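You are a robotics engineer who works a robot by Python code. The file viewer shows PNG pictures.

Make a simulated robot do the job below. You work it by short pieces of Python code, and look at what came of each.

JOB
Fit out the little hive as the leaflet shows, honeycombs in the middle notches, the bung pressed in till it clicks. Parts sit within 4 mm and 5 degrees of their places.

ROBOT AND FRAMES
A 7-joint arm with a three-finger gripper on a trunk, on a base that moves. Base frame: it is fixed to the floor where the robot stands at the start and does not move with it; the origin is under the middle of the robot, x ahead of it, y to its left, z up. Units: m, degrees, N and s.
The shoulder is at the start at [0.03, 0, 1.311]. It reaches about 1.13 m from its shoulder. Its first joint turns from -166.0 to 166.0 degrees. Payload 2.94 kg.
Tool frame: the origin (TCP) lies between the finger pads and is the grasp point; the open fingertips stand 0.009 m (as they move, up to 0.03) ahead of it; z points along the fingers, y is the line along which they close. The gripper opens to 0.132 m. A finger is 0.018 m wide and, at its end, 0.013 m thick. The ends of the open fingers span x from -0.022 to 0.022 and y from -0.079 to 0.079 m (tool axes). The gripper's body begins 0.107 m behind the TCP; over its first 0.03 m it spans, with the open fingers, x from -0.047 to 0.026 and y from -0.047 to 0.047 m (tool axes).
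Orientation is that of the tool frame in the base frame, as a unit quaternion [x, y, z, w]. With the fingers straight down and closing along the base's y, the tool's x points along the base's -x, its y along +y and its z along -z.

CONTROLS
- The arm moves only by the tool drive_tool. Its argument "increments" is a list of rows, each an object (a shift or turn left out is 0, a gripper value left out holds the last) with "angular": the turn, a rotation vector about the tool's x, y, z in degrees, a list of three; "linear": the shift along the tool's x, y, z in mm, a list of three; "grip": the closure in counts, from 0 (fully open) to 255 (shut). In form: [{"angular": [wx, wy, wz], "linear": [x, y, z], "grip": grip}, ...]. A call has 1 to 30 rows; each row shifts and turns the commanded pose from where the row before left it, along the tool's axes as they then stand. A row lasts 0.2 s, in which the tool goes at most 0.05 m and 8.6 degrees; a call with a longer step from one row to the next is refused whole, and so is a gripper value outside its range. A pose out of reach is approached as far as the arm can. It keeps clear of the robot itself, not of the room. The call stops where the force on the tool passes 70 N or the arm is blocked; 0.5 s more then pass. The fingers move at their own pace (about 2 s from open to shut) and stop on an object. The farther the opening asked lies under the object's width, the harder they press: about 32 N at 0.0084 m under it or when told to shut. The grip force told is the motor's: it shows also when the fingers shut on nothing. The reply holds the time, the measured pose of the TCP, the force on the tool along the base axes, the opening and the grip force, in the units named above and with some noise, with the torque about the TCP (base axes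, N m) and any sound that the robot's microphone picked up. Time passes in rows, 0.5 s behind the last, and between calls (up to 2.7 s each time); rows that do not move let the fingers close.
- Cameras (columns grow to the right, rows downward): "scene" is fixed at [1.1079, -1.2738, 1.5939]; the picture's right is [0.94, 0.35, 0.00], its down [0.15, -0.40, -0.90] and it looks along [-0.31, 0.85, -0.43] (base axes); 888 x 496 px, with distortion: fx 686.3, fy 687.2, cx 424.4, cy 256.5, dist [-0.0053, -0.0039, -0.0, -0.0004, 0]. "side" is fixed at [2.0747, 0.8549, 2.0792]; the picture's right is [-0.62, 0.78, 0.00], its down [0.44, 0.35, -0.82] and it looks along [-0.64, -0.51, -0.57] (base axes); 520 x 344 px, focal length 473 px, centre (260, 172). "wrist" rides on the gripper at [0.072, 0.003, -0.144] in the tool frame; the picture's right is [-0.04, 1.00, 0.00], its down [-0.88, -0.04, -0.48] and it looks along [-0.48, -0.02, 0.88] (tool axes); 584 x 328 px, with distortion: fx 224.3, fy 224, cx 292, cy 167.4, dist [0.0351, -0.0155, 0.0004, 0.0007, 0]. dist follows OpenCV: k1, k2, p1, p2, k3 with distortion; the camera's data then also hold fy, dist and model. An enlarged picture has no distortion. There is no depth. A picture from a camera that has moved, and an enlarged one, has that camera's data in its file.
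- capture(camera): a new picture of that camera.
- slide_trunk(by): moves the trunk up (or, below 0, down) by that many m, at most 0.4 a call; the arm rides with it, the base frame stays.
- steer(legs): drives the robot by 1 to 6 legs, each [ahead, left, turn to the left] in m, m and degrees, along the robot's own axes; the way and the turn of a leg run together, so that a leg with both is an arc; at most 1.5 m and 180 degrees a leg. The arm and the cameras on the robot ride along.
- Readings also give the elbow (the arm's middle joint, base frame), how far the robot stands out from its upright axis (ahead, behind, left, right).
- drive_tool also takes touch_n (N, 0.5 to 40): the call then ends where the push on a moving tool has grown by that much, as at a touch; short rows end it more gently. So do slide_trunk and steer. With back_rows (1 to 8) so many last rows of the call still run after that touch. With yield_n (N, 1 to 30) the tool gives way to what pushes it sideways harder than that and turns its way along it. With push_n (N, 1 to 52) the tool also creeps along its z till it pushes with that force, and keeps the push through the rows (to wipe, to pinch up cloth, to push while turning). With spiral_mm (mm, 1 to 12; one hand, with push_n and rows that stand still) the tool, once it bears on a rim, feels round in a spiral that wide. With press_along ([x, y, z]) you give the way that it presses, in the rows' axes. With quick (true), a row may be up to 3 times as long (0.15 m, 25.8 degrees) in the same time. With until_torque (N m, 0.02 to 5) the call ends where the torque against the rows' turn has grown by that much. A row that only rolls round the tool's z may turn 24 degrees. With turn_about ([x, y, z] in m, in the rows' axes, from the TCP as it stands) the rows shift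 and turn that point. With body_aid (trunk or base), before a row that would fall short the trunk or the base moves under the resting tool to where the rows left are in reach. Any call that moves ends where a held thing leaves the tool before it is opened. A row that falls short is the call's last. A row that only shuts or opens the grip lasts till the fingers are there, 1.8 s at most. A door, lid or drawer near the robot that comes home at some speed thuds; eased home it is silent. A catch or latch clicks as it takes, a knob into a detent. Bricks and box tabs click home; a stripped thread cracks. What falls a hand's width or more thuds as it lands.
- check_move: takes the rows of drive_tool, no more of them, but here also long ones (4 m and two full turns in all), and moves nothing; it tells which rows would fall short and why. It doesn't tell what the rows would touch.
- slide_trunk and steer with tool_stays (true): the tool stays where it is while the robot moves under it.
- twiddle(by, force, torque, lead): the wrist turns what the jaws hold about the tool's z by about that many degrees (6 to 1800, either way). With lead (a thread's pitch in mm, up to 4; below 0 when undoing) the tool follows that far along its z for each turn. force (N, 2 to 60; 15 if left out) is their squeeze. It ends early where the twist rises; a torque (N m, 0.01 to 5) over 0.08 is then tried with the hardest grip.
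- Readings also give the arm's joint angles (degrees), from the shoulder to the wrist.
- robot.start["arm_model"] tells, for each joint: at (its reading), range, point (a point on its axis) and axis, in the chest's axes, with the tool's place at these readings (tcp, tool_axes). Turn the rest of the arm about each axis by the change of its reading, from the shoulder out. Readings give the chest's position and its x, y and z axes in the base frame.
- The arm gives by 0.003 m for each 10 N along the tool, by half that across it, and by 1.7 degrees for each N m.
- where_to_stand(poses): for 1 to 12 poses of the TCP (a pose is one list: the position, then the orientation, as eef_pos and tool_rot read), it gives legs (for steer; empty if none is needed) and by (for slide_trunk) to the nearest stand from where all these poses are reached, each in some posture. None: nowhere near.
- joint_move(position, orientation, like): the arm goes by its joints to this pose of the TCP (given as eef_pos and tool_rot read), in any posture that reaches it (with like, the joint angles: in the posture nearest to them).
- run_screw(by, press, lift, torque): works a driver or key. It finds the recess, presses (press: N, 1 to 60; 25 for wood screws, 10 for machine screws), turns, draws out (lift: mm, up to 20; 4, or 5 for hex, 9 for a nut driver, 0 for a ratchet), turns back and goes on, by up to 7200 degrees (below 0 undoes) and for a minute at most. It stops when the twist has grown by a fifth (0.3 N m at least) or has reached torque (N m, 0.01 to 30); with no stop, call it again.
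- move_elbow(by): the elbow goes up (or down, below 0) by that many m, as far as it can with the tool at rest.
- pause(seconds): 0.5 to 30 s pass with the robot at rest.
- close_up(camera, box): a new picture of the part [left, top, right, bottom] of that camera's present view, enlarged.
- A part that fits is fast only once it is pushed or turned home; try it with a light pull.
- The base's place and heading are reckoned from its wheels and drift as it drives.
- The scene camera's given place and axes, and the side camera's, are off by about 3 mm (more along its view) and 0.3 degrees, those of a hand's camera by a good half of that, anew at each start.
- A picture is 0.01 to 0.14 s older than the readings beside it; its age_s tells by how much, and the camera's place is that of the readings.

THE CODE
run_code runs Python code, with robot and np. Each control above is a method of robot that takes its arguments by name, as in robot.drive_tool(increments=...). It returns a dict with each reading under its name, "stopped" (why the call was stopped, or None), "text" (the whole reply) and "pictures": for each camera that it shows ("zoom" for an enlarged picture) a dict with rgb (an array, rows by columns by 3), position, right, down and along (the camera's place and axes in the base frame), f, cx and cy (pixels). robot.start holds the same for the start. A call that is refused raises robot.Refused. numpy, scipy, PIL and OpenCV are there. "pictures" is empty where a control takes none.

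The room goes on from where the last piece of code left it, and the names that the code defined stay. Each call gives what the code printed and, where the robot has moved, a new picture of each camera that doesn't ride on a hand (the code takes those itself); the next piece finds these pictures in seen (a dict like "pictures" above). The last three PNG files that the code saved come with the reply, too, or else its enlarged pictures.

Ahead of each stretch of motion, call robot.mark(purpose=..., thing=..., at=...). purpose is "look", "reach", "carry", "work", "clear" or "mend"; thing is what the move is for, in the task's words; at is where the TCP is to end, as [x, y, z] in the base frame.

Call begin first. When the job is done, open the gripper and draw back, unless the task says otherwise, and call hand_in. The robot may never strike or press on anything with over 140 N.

Request:
begin()

```text
The code runs in /workdir/runs/start0.
clock: 0.0
eef_pos: [0.3533, -0.2996, 1.2592]
tool_rot: [0.0, 1.0, 0.001, -0.002]
force: [0.2, -0.5, 0.2]
torque: [-0.02, -0.01, 0.0]
grip_width: 0.132
finger_force: 0.0
joint angles: [43.1, -3.8, 18.0, 112.1, 0.1, 53.6, -43.2]
elbow: [0.088, -0.0566, 1.7402]
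trunk travel left (down, up): [-0.375, 0.165]
robot x, y, heading: [-0.0019, 0.0028, -0.1]
stands out: [0.418, 0.27, 0.272, 0.389]
chest position: [0.0023, -0.0014, 1.311]
chest axes: [[1.0, 0.0, -0.0025], [0.0, 1.0, 0.0009], [0.0025, -0.0009, 1.0]]
at 0 s; pictures: scene, side
```

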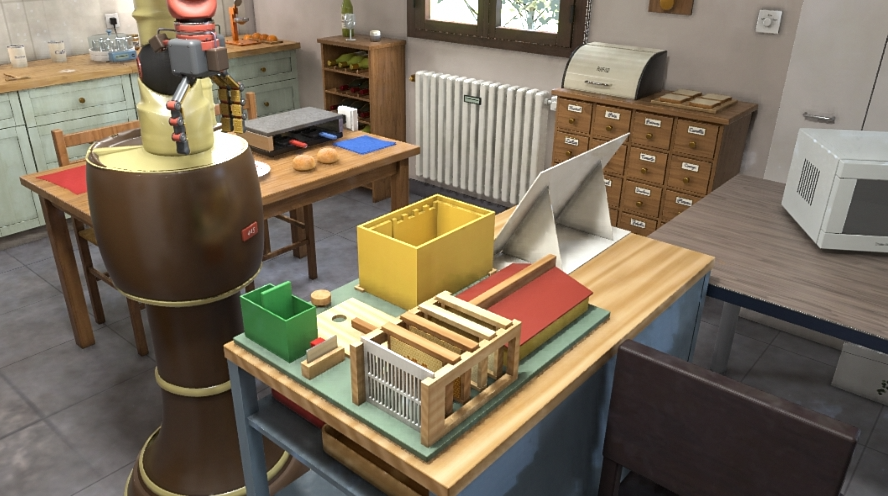

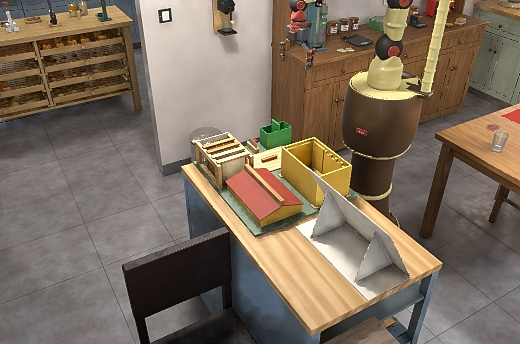

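```python
from PIL import Image
import os
print(robot.start.keys())
print(robot.start['arm_model'])
def save(p,name,scale=1):
    im=Image.fromarray(np.asarray(p['rgb']).astype(np.uint8))
    if scale!=1: im=im.resize((int(im.width*scale),int(im.height*scale)),Image.LANCZOS)
    im.save(name)
r=robot.close_up(camera='scene',box=[220,170,640,470]); print(r['text']); z1=r['pictures']['zoom']; save(z1,'a.png'); print({k:v for k,v in z1.items() if k!='rgb'}, z1['rgb'].shape)
r=robot.close_up(camera='side',box=[180,110,380,250]); z2=r['pictures']['zoom']; save(z2,'b.png');print({k:v for k,v in z2.items() if k!='rgb'}, z2['rgb'].shape)
r=robot.capture(camera='wrist'); w0=r['pictures']['wrist']; save(w0,'c.png',2);print({k:v for k,v in w0.items() if k!='rgb'})
```

```text
dict_keys(['stopped', 'text', 'clock', 'eef_pos', 'tool_rot', 'force', 'torque', 'grip_width', 'finger_force', 'joint angles', 'elbow', 'trunk travel left (down, up)', 'robot x, y, heading', 'stands out', 'chest position', 'chest axes', 'pictures', 'arm_model'])
{'at': [43.15, -3.79, 18.02, 112.12, 0.07, 53.59, -43.19], 'range': [[-164.0, 164.0], [-84.0, 118.0], [-26.0, 95.0], [2.0, 147.0], [-164.0, 164.0], [-115.0, 115.0], [-172.0, 172.0]], 'point': [[0.0272, 0.001, -0.1769], [0.0268, 0.0012, 0.0011], [0.0154, 0.0115, 0.2242], [0.0844, -0.0535, 0.431], [0.1801, -0.1432, 0.3865], [0.3455, -0.2979, 0.2206], [0.3458, -0.298, 0.1506]], 'axis': [[0.0025, -0.0009, -1.0], [0.6839, 0.7296, 0.001], [0.6839, 0.7296, 0.001], [0.6839, 0.7296, 0.001], [0.5891, -0.5514, -0.5907], [0.6844, 0.7291, 0.002], [0.0039, -0.001, -1.0]], 'slides': [False, False, False, False, False, False, False], 'tcp': [0.3465, -0.2982, -0.0474], 'tool_axes': [[-1.0, 0.0, -0.0039], [0.0001, 1.0, -0.001], [0.0039, -0.001, -1.0]]}
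1.66 times; it has an f, cx and cy of its own
{'position': array([ 1.1079, -1.2738,  1.5939]), 'right': array([0.938 , 0.3467, 0.    ]), 'down': array([ 0.1493, -0.4038, -0.9026]), 'along': array([-0.3129,  0.8466, -0.4305]), 'f': 1139.9, 'cx': 434.4, 'cy': 143.6, 'age_s': 0.106} (498, 888, 3)
{'position': array([2.0747, 0.8549, 2.0792]), 'right': array([-0.6221,  0.783 ,  0.    ]), 'down': array([ 0.4447,  0.3534, -0.823 ]), 'along': array([-0.6444, -0.512 , -0.568 ]), 'f': 1161.2, 'cx': 210.9, 'cy': 152.3, 'age_s': 0.108} (344, 520, 3)
{'position': array([ 0.2804, -0.2979,  1.404 ]), 'right': array([4.140e-02, 9.992e-01, 2.000e-04]), 'down': array([ 0.8799, -0.0365,  0.4738]), 'along': array([ 0.4733, -0.0195, -0.8806]), 'f': 224.3, 'cx': 292.0, 'cy': 167.4, 'fy': 224.0, 'dist': array([ 0.0351, -0.0155,  0.0004,  0.0007,  0.    ]), 'model': 'radial', 'age_s': 0.128}
at 0 s; pictures: a.png, b.png, c.png
```

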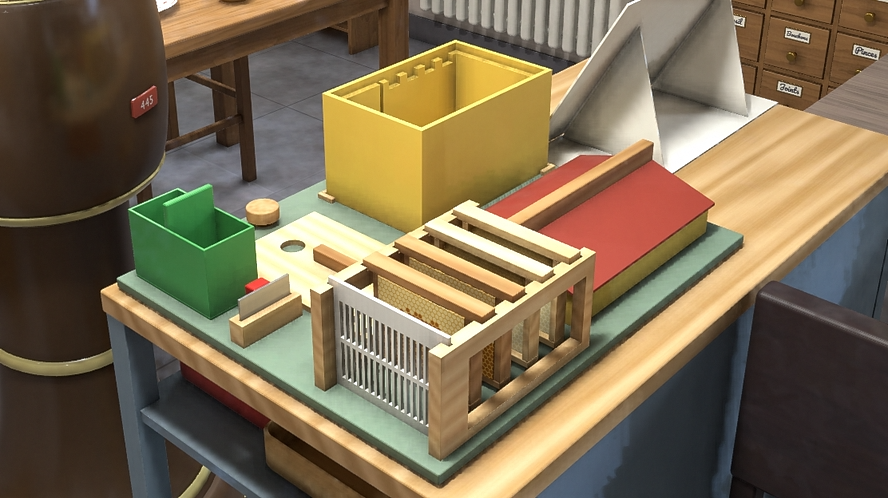

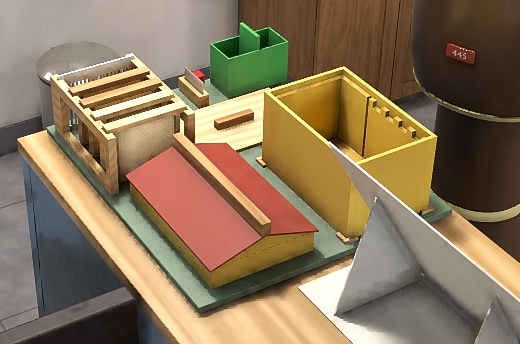

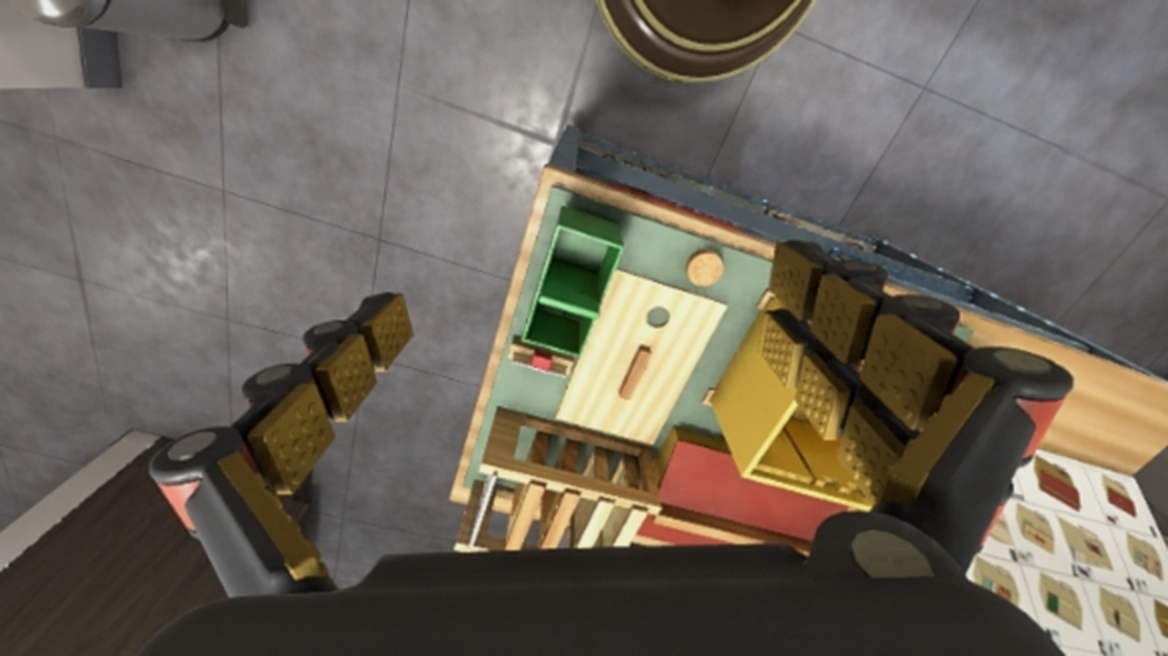

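```python
r=robot.close_up(camera='wrist',box=[464,210,584,328]); z=r['pictures']['zoom']; print(r['text'],z['rgb'].shape)
Image.fromarray(z['rgb']).rotate(180).resize((1168,656),Image.LANCZOS).save('a.png')
r=robot.close_up(camera='wrist',box=[220,80,400,280]); z=r['pictures']['zoom']; w0z=z; print(r['text'],z['rgb'].shape)
save(z,'b.png',2)
r=robot.close_up(camera='scene',box=[345,185,505,315]); z=r['pictures']['zoom']; s_hive=z; print(r['text'],z['rgb'].shape)
save(z,'c.png',1.5)
```

```text
2.77 times; it has an f, cx and cy of its own (327, 584, 3)
1.65 times; it has an f, cx and cy of its own (327, 584, 3)
3.84 times; it has an f, cx and cy of its own (498, 888, 3)
at 0 s; pictures: a.png, b.png, c.png
```

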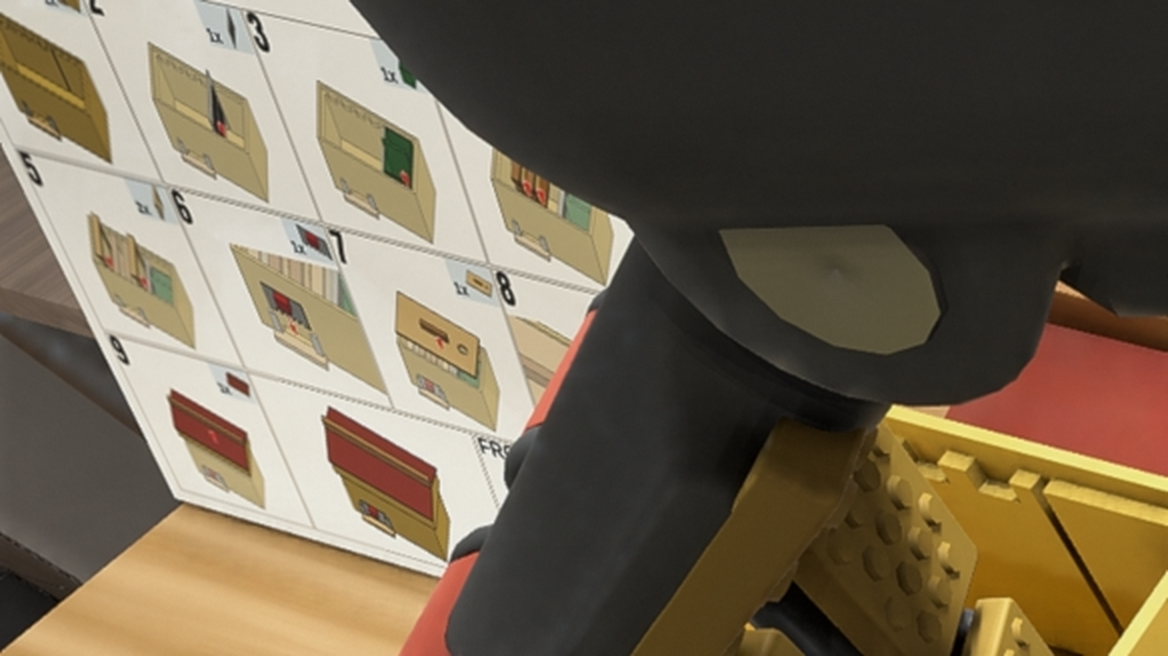

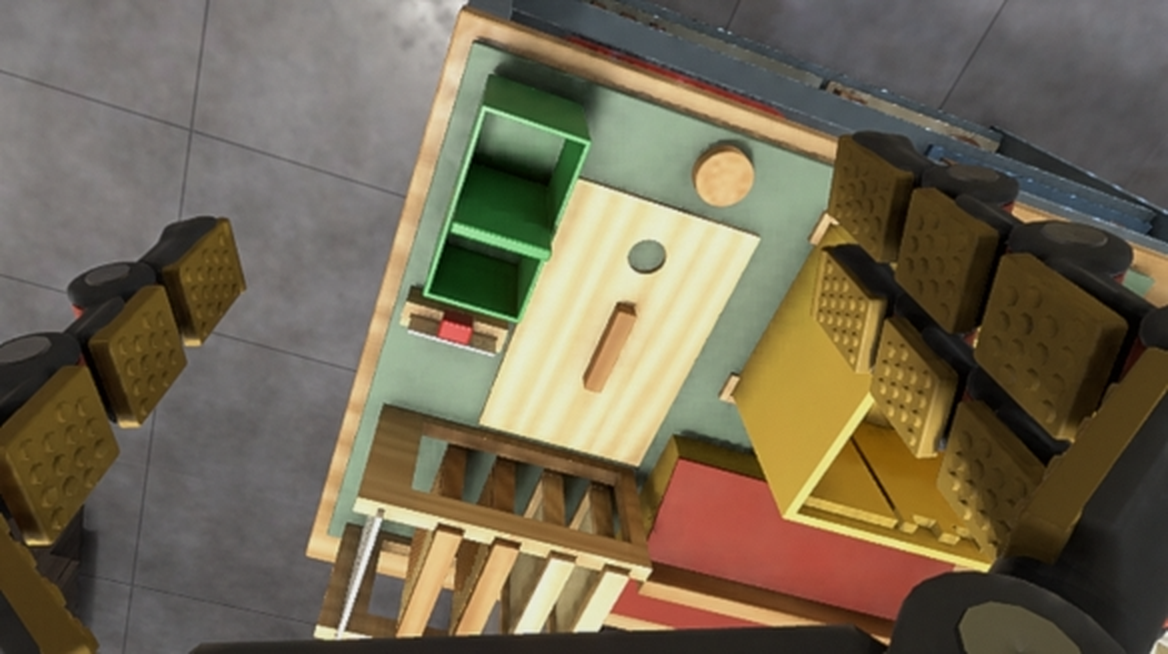

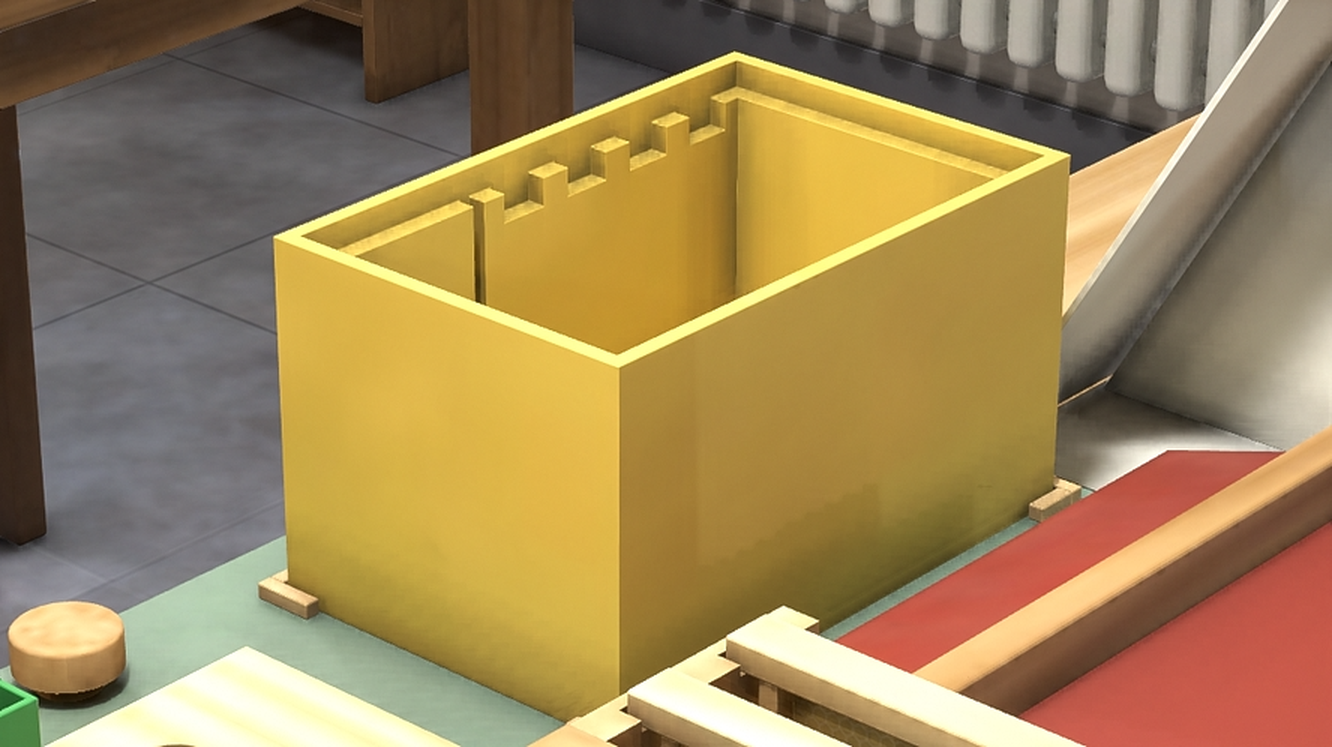

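```python
r=robot.close_up(camera='scene',box=[345,275,535,455]); z=r['pictures']['zoom']; s_rack=z; print(r['text'],z['rgb'].shape)
save(z,'a.png',1.5)
r=robot.close_up(camera='scene',box=[230,270,400,385]); z=r['pictures']['zoom']; s_small=z; print(r['text'],z['rgb'].shape)
save(z,'b.png',1.5)
r=robot.close_up(camera='side',box=[270,130,360,210]); z=r['pictures']['zoom']; d_hive=z; print(r['text'],z['rgb'].shape)
save(z,'c.png',2.5)
```

```text
2.77 times; it has an f, cx and cy of its own (498, 888, 3)
4.34 times; it has an f, cx and cy of its own (498, 888, 3)
4.30 times; it has an f, cx and cy of its own (344, 520, 3)
at 0 s; pictures: a.png, b.png, c.png
```

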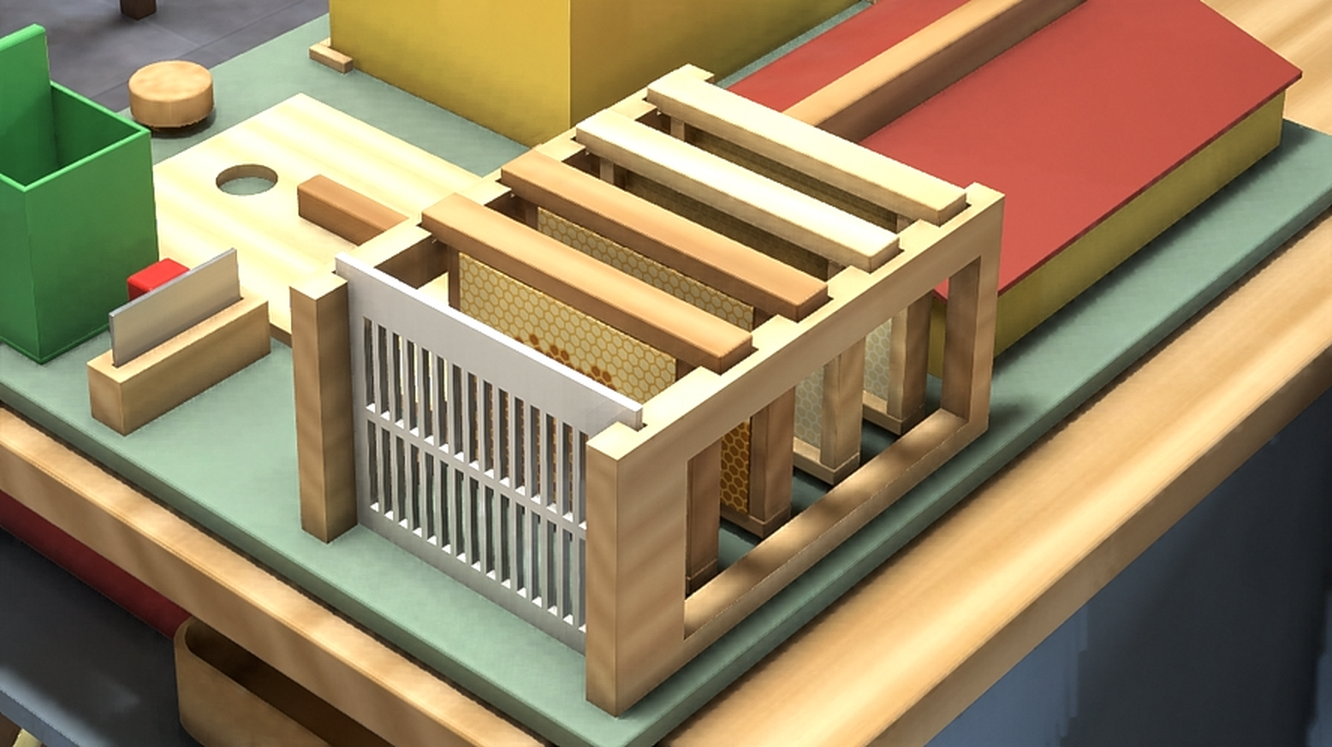

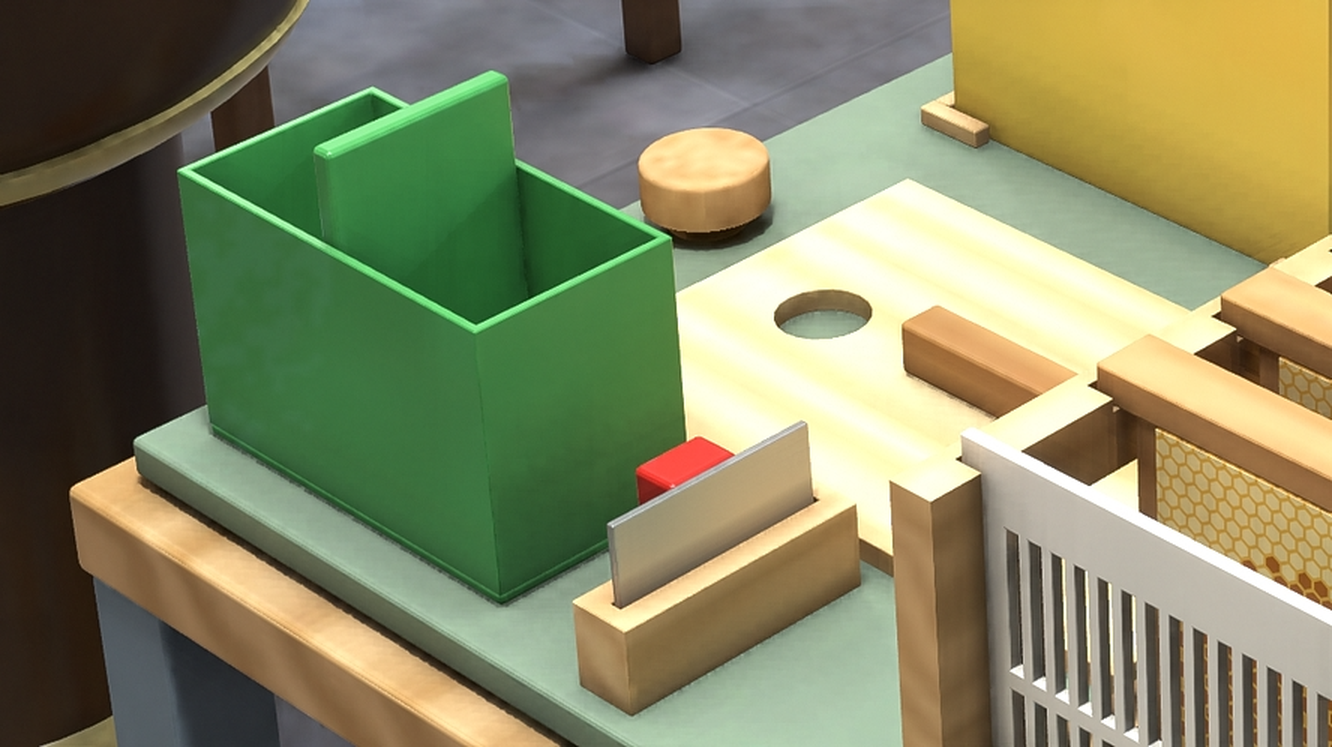

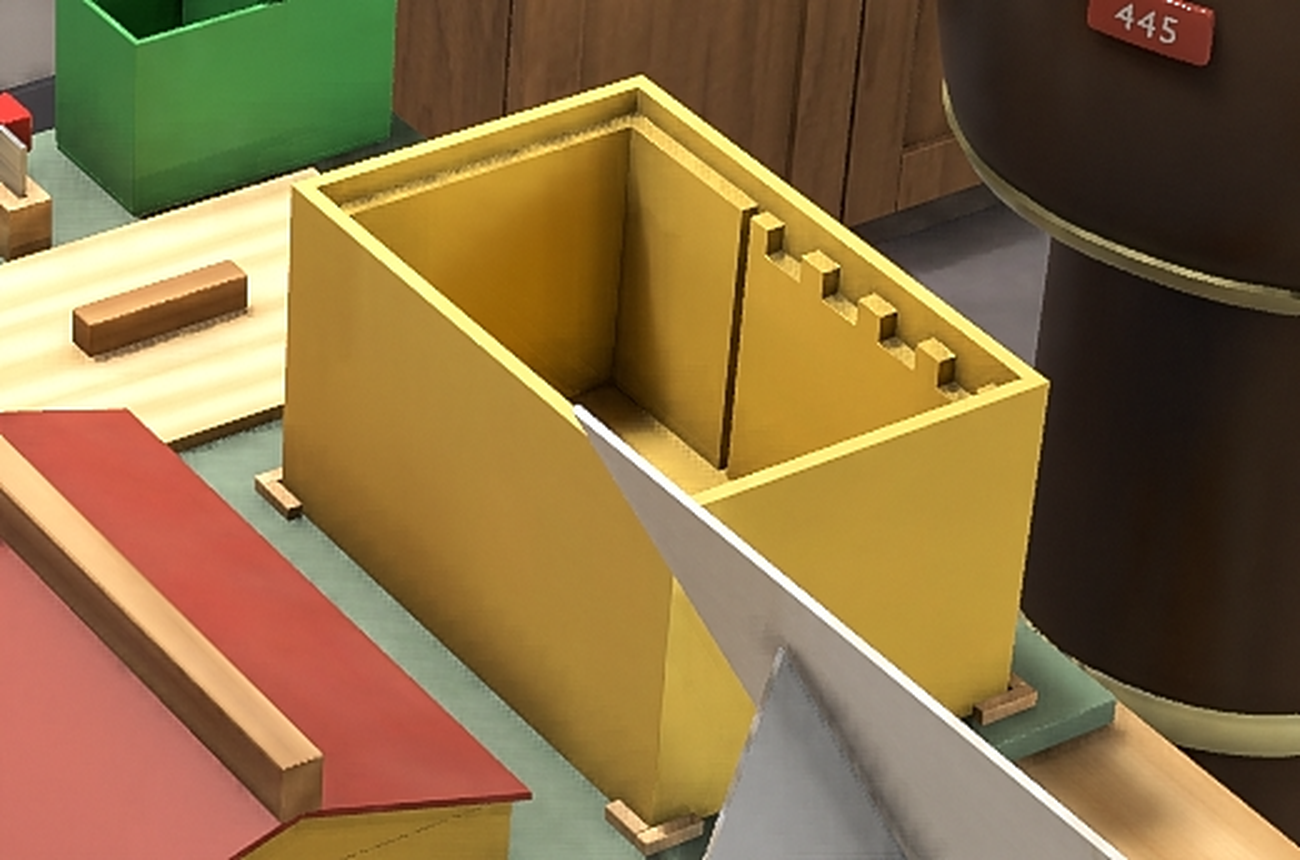

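```python
import cv2
from scipy.spatial.transform import Rotation as Rot
np.set_printoptions(precision=4,suppress=True,linewidth=150)
def ray(p,u,v,s=1):
    # u,v in picture scaled by s
    u=(u+0.5)/s-0.5; v=(v+0.5)/s-0.5
    if 'dist' in p and p['dist'] is not None:
        K=np.array([[p['f'],0,p['cx']],[0,p.get('fy',p['f']),p['cy']],[0,0,1]])
        x,y=cv2.undistortPoints(np.array([[[u,v]]],float),K,np.array(p['dist'],float))[0,0]
    else:
        x=(u-p['cx'])/p['f']; y=(v-p['cy'])/p.get('fy',p['f'])
    d=np.array(p['along'])+x*np.array(p['right'])+y*np.array(p['down'])
    return np.array(p['position'],float),d/np.linalg.norm(d)
def tri(*rays):
    A=np.zeros((3,3));b=np.zeros(3)
    for o,d in rays:
        M=np.eye(3)-np.outer(d,d);A+=M;b+=M@o
    X=np.linalg.solve(A,b)
    res=[np.linalg.norm(np.cross(X-o,d)) for o,d in rays]
    return X,np.round(np.array(res)*1000,1)
def onz(r,z):
    o,d=r; return o+d*(z-o[2])/d[2]
def proj(p,X,s=1):
    X=np.atleast_2d(X)-np.array(p['position'])
    c=np.stack([X@np.array(p['right']),X@np.array(p['down']),X@np.array(p['along'])],1)
    if 'dist' in p and p['dist'] is not None:
        K=np.array([[p['f'],0,p['cx']],[0,p.get('fy',p['f']),p['cy']],[0,0,1]])
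        uv=cv2.projectPoints(c,np.zeros(3),np.zeros(3),K,np.array(p['dist'],float))[0][:,0]
    else:
        uv=np.stack([p['cx']+p['f']*c[:,0]/c[:,2],p['cy']+p.get('fy',p['f'])*c[:,1]/c[:,2]],1)
    return (uv+0.5)*s-0.5
S=lambda u,v:ray(s_hive,u,v,1.5); D=lambda u,v:ray(d_hive,u,v,2.5)
hc={}
hc['near_right']=tri(S(274,237),D(641,74))
hc['far_right']=tri(S(620,366),D(292,185))
hc['near_left']=tri(S(736,52),D(1048,381))
for k,v in hc.items(): print(k,v)
print('far_left',onz(S(1070,156),hc['near_left'][0][2]))
print('w',tri(S(620,366),D(292,185),ray(w0z,785,517,2)))
print('base nr',tri(S(288,580),ray(w0z,831,222,2)))
print('roof corner', tri(S(1168,451),D(530,797)))
print('leaflet top', tri(ray(z1,640,0),D(576,405)))
print('handle', tri(ray(s_small,935,306,1.5),D(234,261),ray(w0z,637,303,2)))
print('green', tri(ray(s_small,670,237,1.5),D(136,42),ray(w0z,525,322,2)))
print('board', tri(ray(s_small,907,179,1.5),D(316,168),ray(w0z,759,236,2)))
```

```text
near_right (array([ 0.5164, -0.0775,  1.0284]), array([3.2, 3.2]))
far_right (array([ 0.6747, -0.138 ,  1.0282]), array([3.2, 3.2]))
near_left (array([0.6105, 0.1645, 1.0278]), array([3.6, 3.6]))
far_left [0.7645 0.1081 1.0278]
w (array([ 0.6736, -0.1359,  1.0275]), array([2.8, 4.4, 2.6]))
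base nr (array([ 0.5123, -0.0755,  0.8876]), array([0.7, 0.7]))
roof corner (array([0.8187, 0.081 , 0.919 ]), array([4.5, 4.5]))
leaflet top (array([0.8725, 0.1194, 1.1336]), array([0.7, 0.7]))
handle (array([ 0.576 , -0.2281,  0.9032]), array([3.9, 9.2, 9.2]))
green (array([ 0.5429, -0.3136,  0.9683]), array([2.8, 4.7, 4.1]))
board (array([ 0.5328, -0.1794,  0.93  ]), array([17.6, 42.8, 47.8]))
at 0 s; pictures: none, as the robot has not moved
```

```python
sc=robot.start['pictures']['scene']; sd=robot.start['pictures']['side']
print('leaf top left',tri(ray(sc,629,133),ray(sd,410,246)))
print('leaf top right',tri(ray(sc,545,170),ray(sd,313,172)))
print('leaf bottom left', onz(ray(w0,1035,451,2),0.875))
print('excl', tri(ray(s_rack,340,254,1.5),ray(w0z,378,513,2)), )
def Rz(a): return Rot.from_euler('z',a,degrees=True).as_matrix()
def Ry(a): return Rot.from_euler('y',a,degrees=True).as_matrix()
def Rx(a): return Rot.from_euler('x',a,degrees=True).as_matrix()
Rdown=np.diag([-1.,1,-1])
def ori(yaw,tilt=0,roll=0): # tilt>0: fingers point forward (away from camera side)
    return Rz(yaw)@Ry(-tilt)@Rx(roll)@Rdown
state={'r':robot.start}
def cur():
    r=state['r']; return np.array(r['eef_pos'],float),Rot.from_quat(r['tool_rot']).as_matrix()
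def rows_from(poses,p0,R0,grips=None):
    rows=[]
    for i,(p,R) in enumerate(poses):
        lin=R0.T@(p-p0)*1000; ang=Rot.from_matrix(R0.T@R).as_rotvec(degrees=True)
        row={'linear':[float(x) for x in lin],'angular':[float(x) for x in ang]}
        if grips is not None and grips[i] is not None: row['grip']=int(grips[i])
        rows.append(row); p0,R0=p,R
    return rows
def line(p0,R0,p1,R1,v=0.04,w=7.5,n=None,ease=True):
    rv=Rot.from_matrix(R0.T@R1).as_rotvec()
    L=np.linalg.norm(p1-p0); A=np.degrees(np.linalg.norm(rv))
    if n is None: n=max(1,int(np.ceil(max(L/v,A/w))))
    if ease and n>=2:
        wts=np.array([0.3,0.7]+[1]*(n-2)+[0.7,0.3])
    else: wts=np.ones(n)
    t=np.cumsum(wts)/wts.sum()
    return [(p0+(p1-p0)*s,R0@Rot.from_rotvec(rv*s).as_matrix()) for s in t]
p0,R0=cur()
for pt,R in [((0.44,0.0,1.22),ori(15,23)),((0.42,-0.05,1.22),ori(22,23)),((0.42,0.05,1.2),ori(10,25))]:
    rows=rows_from(line(p0,R0,np.array(pt),R),p0,R0)
    c=robot.check_move(increments=rows); print(c['text'], c.keys())
```

```text
leaf top left (array([1.0008, 0.5657, 1.1111]), array([0.7, 0.7]))
leaf top right (array([0.8651, 0.1389, 1.1232]), array([4.7, 4.7]))
leaf bottom left [0.7923 0.3648 0.875 ]
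excl (array([ 0.6846, -0.4241,  1.0006]), array([1.3, 1.3]))
every row is in reach dict_keys(['stopped', 'text', 'every row is in reach', 'pictures'])
every row is in reach dict_keys(['stopped', 'text', 'every row is in reach', 'pictures'])
every row is in reach dict_keys(['stopped', 'text', 'every row is in reach', 'pictures'])
at 0 s; pictures: scene, side
```

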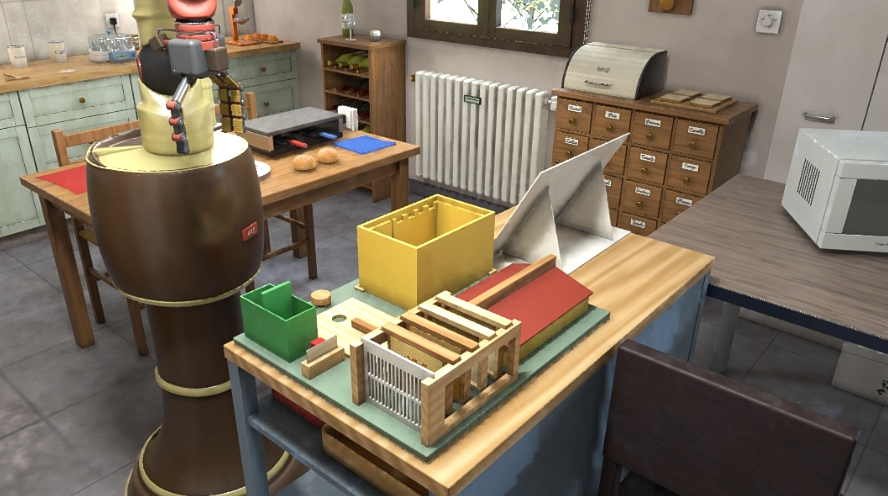

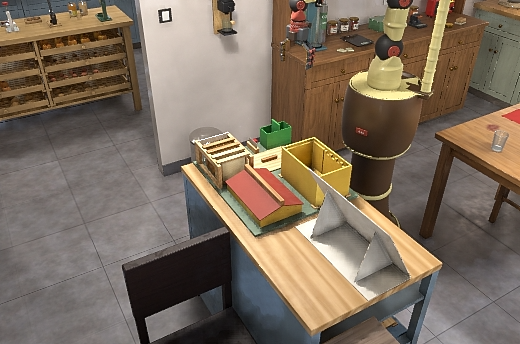

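```python
p0,R0=cur()
camT=R0.T@(w0['position']-p0); camR=R0.T@np.stack([w0['right'],w0['down'],w0['along']],1)
print(camT,camR)
def wcam(p,R):
    c=dict(w0); c['position']=p+R@camT; M=R@camR; c['right'],c['down'],c['along']=M.T; return c
leaf=np.array([[0.865,0.125,1.125],[1.0,0.566,1.115],[0.81,0.62,0.88],[0.675,0.19,0.88]])
hv=np.array([[0.5164,-0.0775,1.028],[0.6747,-0.138,1.028],[0.7645,0.108,1.028],[0.6105,0.1645,1.028]])
hf=np.array([hv[0],hv[3],hv[3]-[0,0,.14],hv[0]-[0,0,.14]])
ims=[]
for pt,R in [((0.46,0.10,1.2),ori(22,27)),((0.44,0.05,1.22),ori(22,26)),((0.46,0.14,1.22),ori(15,24)),((0.44,0.0,1.24),ori(26,25))]:
    c=wcam(np.array(pt),R); im=w0['rgb'].copy()
    for P,col in [(leaf,(255,0,0)),(hv,(0,255,0)),(hf,(0,0,255))]:
        cv2.polylines(im,[proj(c,P).astype(np.int32)],True,col,2)
    ims.append(im)
Image.fromarray(np.vstack([np.hstack(ims[:2]),np.hstack(ims[2:])])).save('a.png')
```

```text
[ 0.0735  0.002  -0.1445] [[-0.0414 -0.878  -0.4768]
 [ 0.9992 -0.0355 -0.0213]
 [ 0.0016 -0.4774  0.8787]]
at 0 s; pictures: a.png
```

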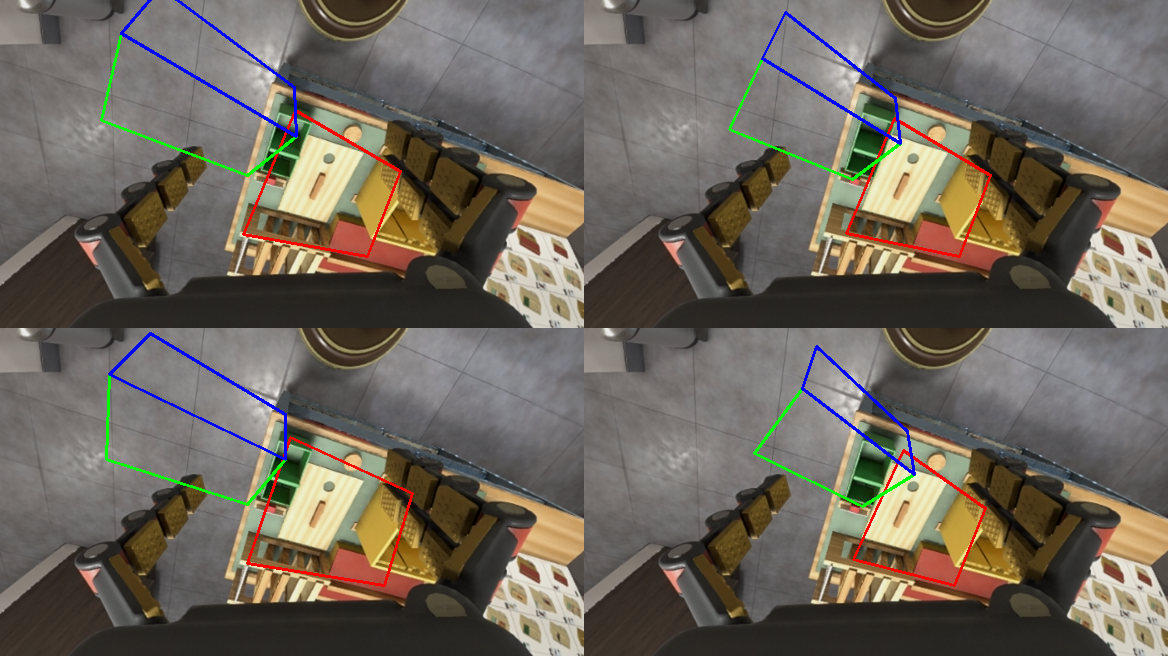

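```python
def show(r):
    print({k:r[k] for k in ['clock','stopped','eef_pos','tool_rot','force','torque','grip_width','finger_force','joint angles'] if k in r})
def drive(rows,**kw):
    r=robot.drive_tool(increments=rows,**kw); state['r']=r; print(r['text']); return r
p0,R0=cur()
pt=np.array([0.46,0.16,1.22]); R=ori(17,23)
rows=rows_from(line(p0,R0,pt,R,v=0.045),p0,R0)
print(robot.check_move(increments=rows)['text'])
robot.mark(purpose='look',thing='leaflet',at=list(pt))
r=drive(rows)
p,Rm=cur(); print(p-pt,Rot.from_matrix(R.T@Rm).as_rotvec(degrees=True))
w1=robot.capture(camera='wrist')['pictures']['wrist']
Image.fromarray(w1['rgb']).rotate(180).resize((1168,656),Image.LANCZOS).save('a.png')
```

```text
every row is in reach
clock: 3.8
eef_pos: [0.4585, 0.1618, 1.223]
tool_rot: [-0.146, 0.968, 0.03, 0.2]
force: [-0.3, 0.4, 0.1]
torque: [-0.02, -0.02, 0.02]
grip_width: 0.132
finger_force: 0.0
joint angles: [-21.6, -14.0, 25.9, 124.3, -5.2, 20.6, 8.9]
elbow: [0.0603, 0.0137, 1.7381]
joints allow a turn about the tool's z of: [160.0, -180.0]
trunk travel left (down, up): [-0.375, 0.165]
robot x, y, heading: [-0.0019, 0.0028, -0.1]
stands out: [0.493, 0.27, 0.276, 0.27]
chest position: [0.0032, 0.0029, 1.3109]
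chest axes: [[1.0, 0.0, -0.0023], [0.0, 1.0, -0.0016], [0.0023, 0.0016, 1.0]]
[-0.0015  0.0018  0.003 ] [-0.0423 -0.3447 -0.1454]
at 4 s; pictures: scene, side, a.png
```

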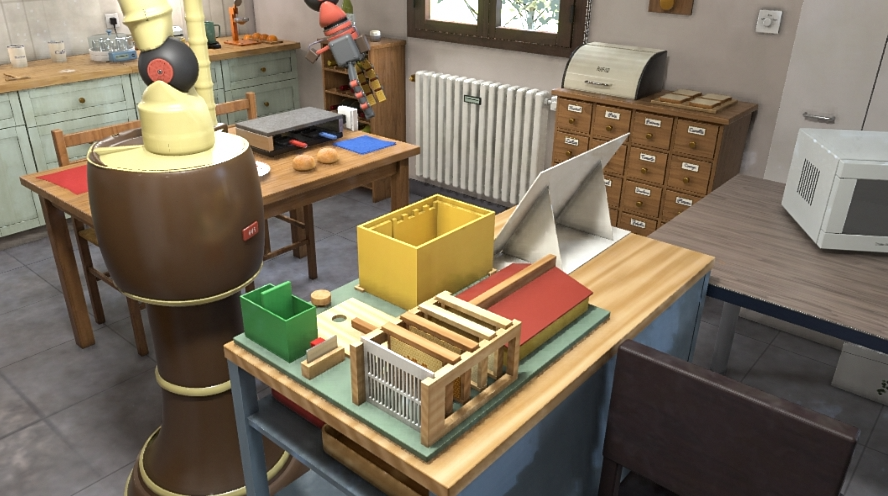

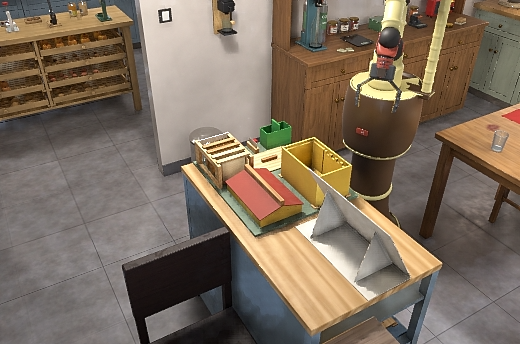

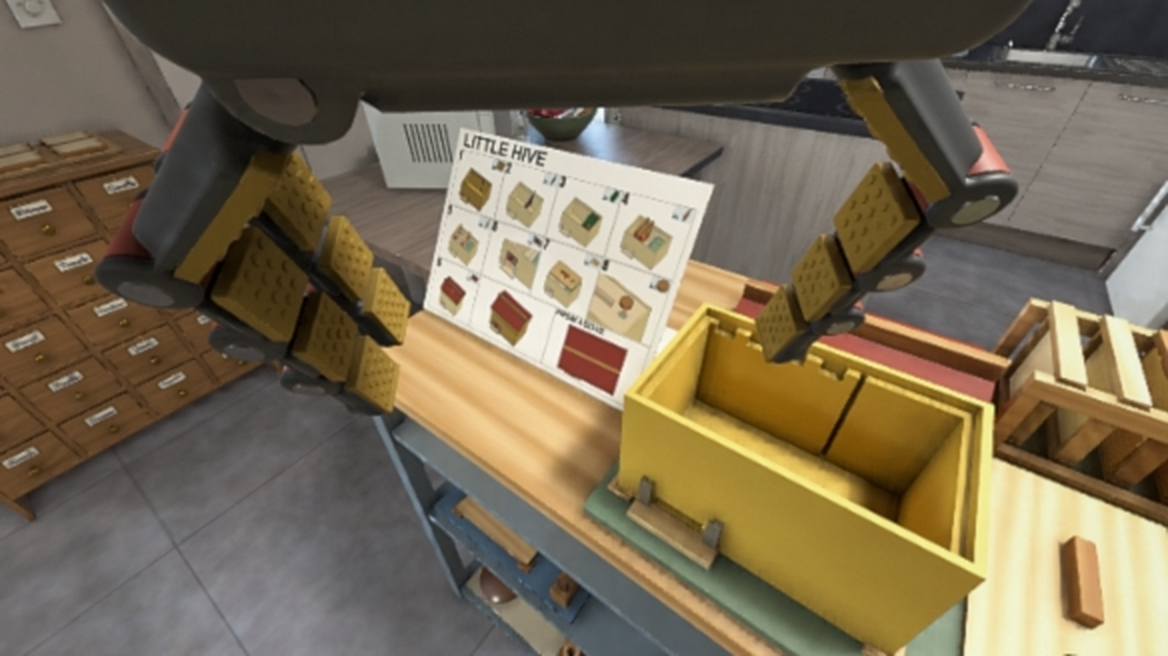

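```python
def zoom(cam,box):
    return robot.close_up(camera=cam,box=[float(b) for b in box])['pictures']['zoom']
def unrot(u,v): return (584-u/2,328-v/2)
cs=np.array([unrot(460,128),unrot(714,184),unrot(625,410),unrot(424,307)])
print(cs)
# mosaic of zooms rectified on the leaflet plane
rs=[ray(w1,*c) for c in cs]
nrm=np.array([(d/ (d@w1['along'])) for o,d in rs]); xy=np.stack([nrm@w1['right'],nrm@w1['down']],1)
W,H=2000,1450
Hm=cv2.getPerspectiveTransform(np.float32([[0,0],[W,0],[W,H],[0,H]]),np.float32(xy))
acc=np.zeros((H,W,3));wt=np.zeros((H,W,1))
for cx in (260,300,340):
  for cy in (140,175,210,245):
    z=zoom('wrist',[cx-48,cy-27,cx+48,cy+27])
    K=np.array([[z['f'],0,z['cx']],[0,z['f'],z['cy']],[0,0,1]])
    im=cv2.warpPerspective(z['rgb'],K@Hm,(W,H),flags=cv2.INTER_CUBIC|cv2.WARP_INVERSE_MAP)
    h,w=z['rgb'].shape[:2]
    m=np.outer(np.hanning(h),np.hanning(w)).astype(np.float32)**3
    m=cv2.warpPerspective(m,K@Hm,(W,H),flags=cv2.INTER_LINEAR|cv2.WARP_INVERSE_MAP)[...,None]
    acc+=im*m;wt+=m
L=(acc/np.maximum(wt,1e-12)).astype(np.uint8)
Image.fromarray(L[100:1020,:1020]).resize((1326,1196)).save('a.png');Image.fromarray(L[100:1020,980:]).resize((1326,1196)).save('b.png');Image.fromarray(L[980:]).save('c.png')
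```

```text
[[354.  264. ]
 [227.  236. ]
 [271.5 123. ]
 [372.  174.5]]
at 4 s; pictures: a.png, b.png, c.png
```

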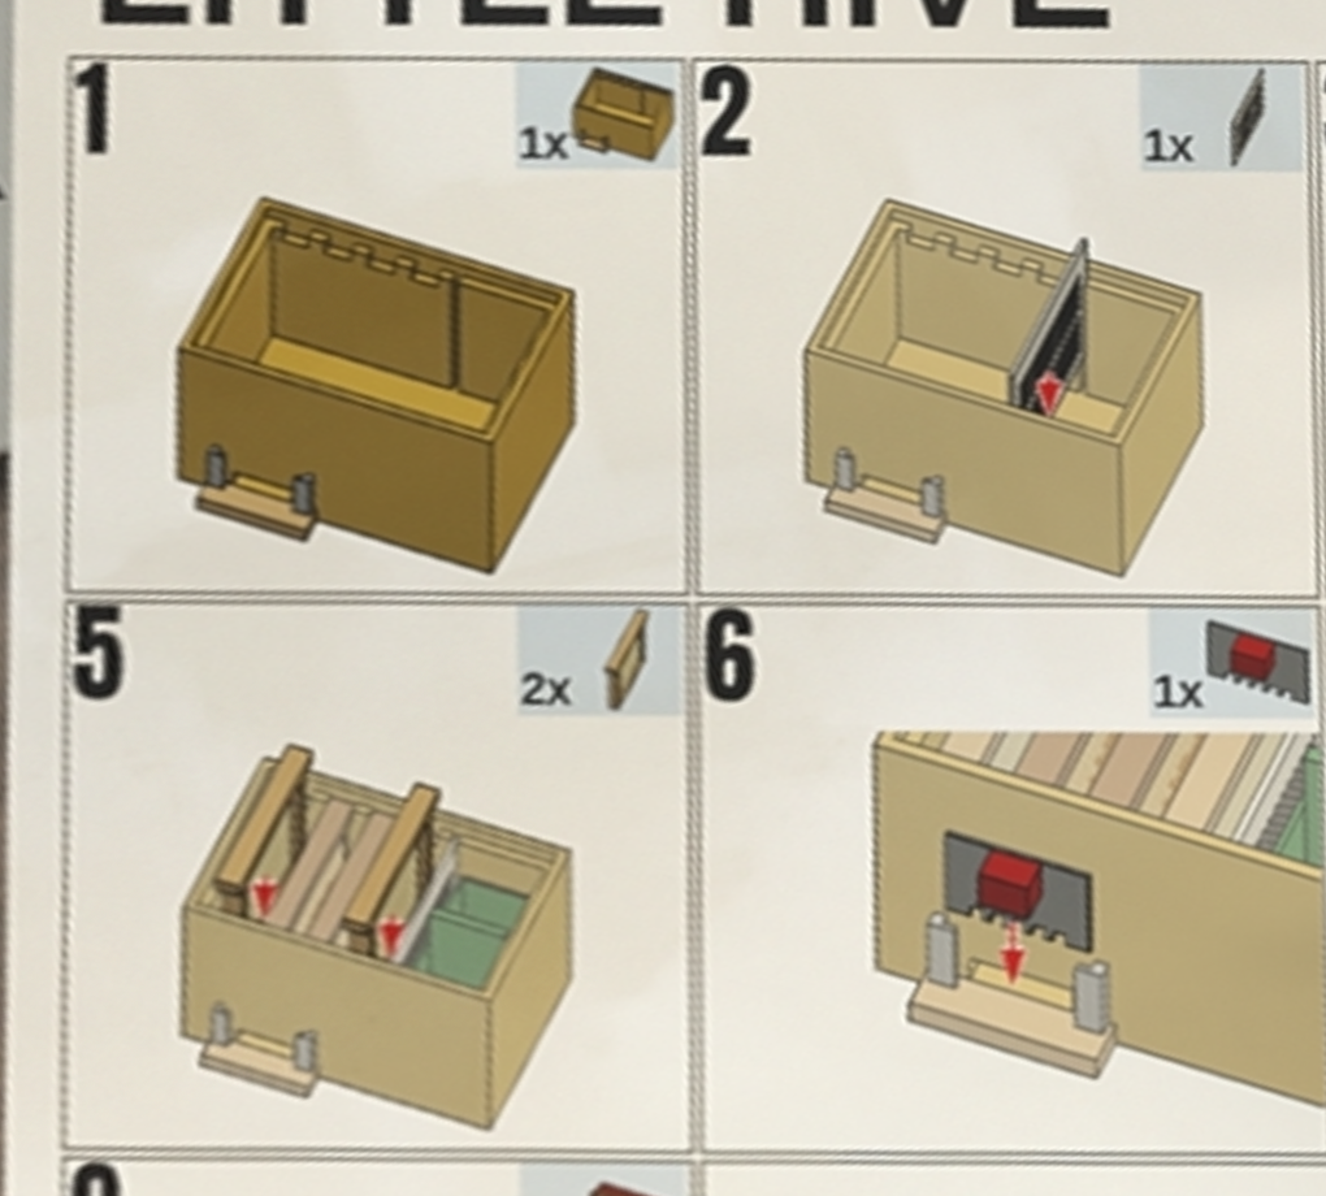

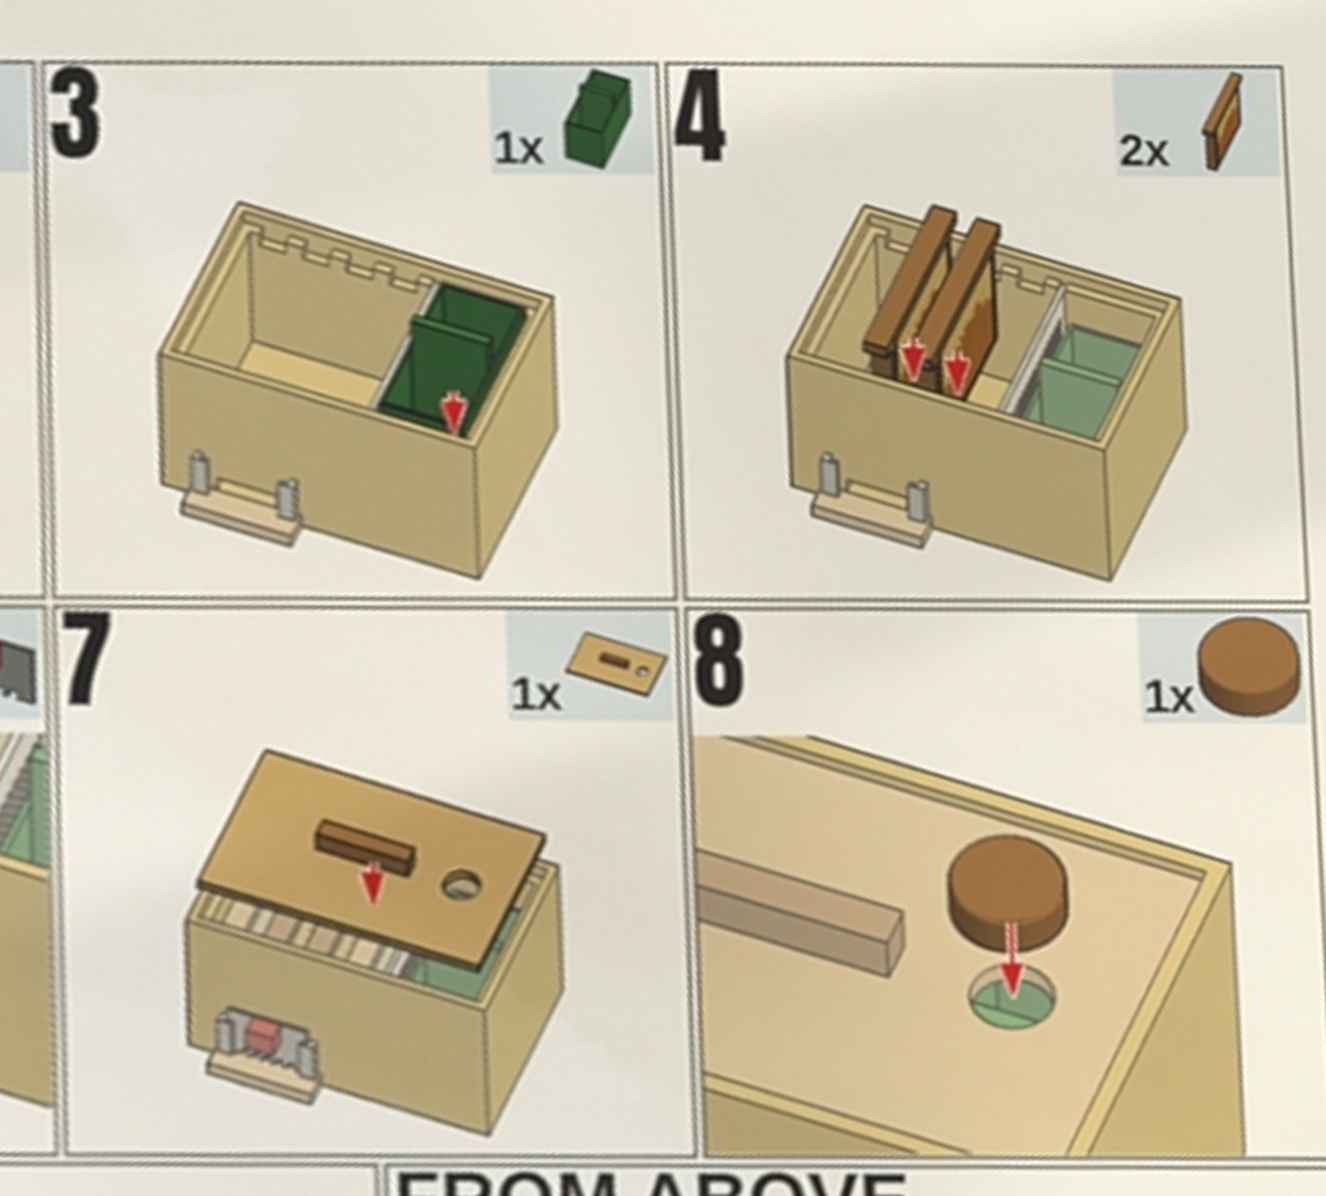

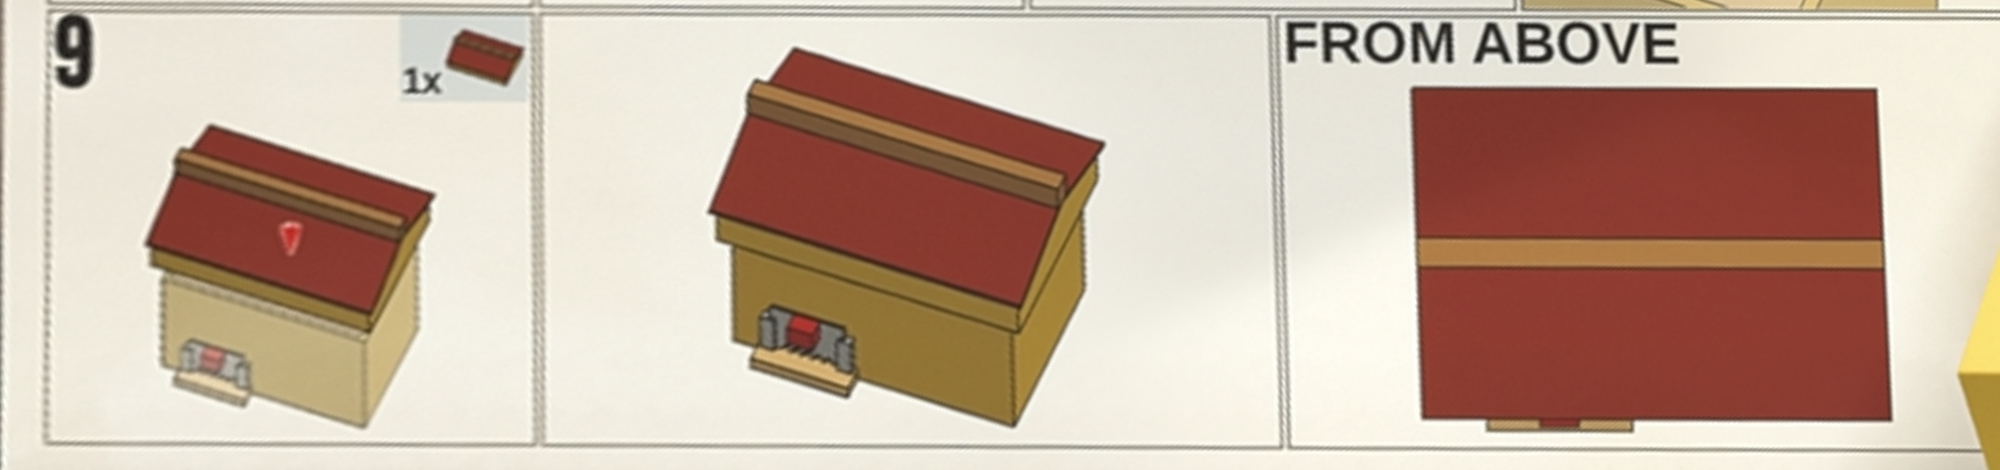

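```python
def saver(p,name,scale=2):
    im=Image.fromarray(p['rgb']); im=im.resize((int(im.width*scale),int(im.height*scale)),Image.LANCZOS); im.save(name)
w1_ent=zoom('wrist',[200,38,298,93]); saver(w1_ent,'a.png',2.5)
w1_a=zoom('wrist',[150,108,280,181]); saver(w1_a,'b.png',2.5)
w1_b=zoom('wrist',[60,25,240,150]); saver(w1_b,'c.png',2.5)
```

```text
at 4 s; pictures: a.png, b.png, c.png
```

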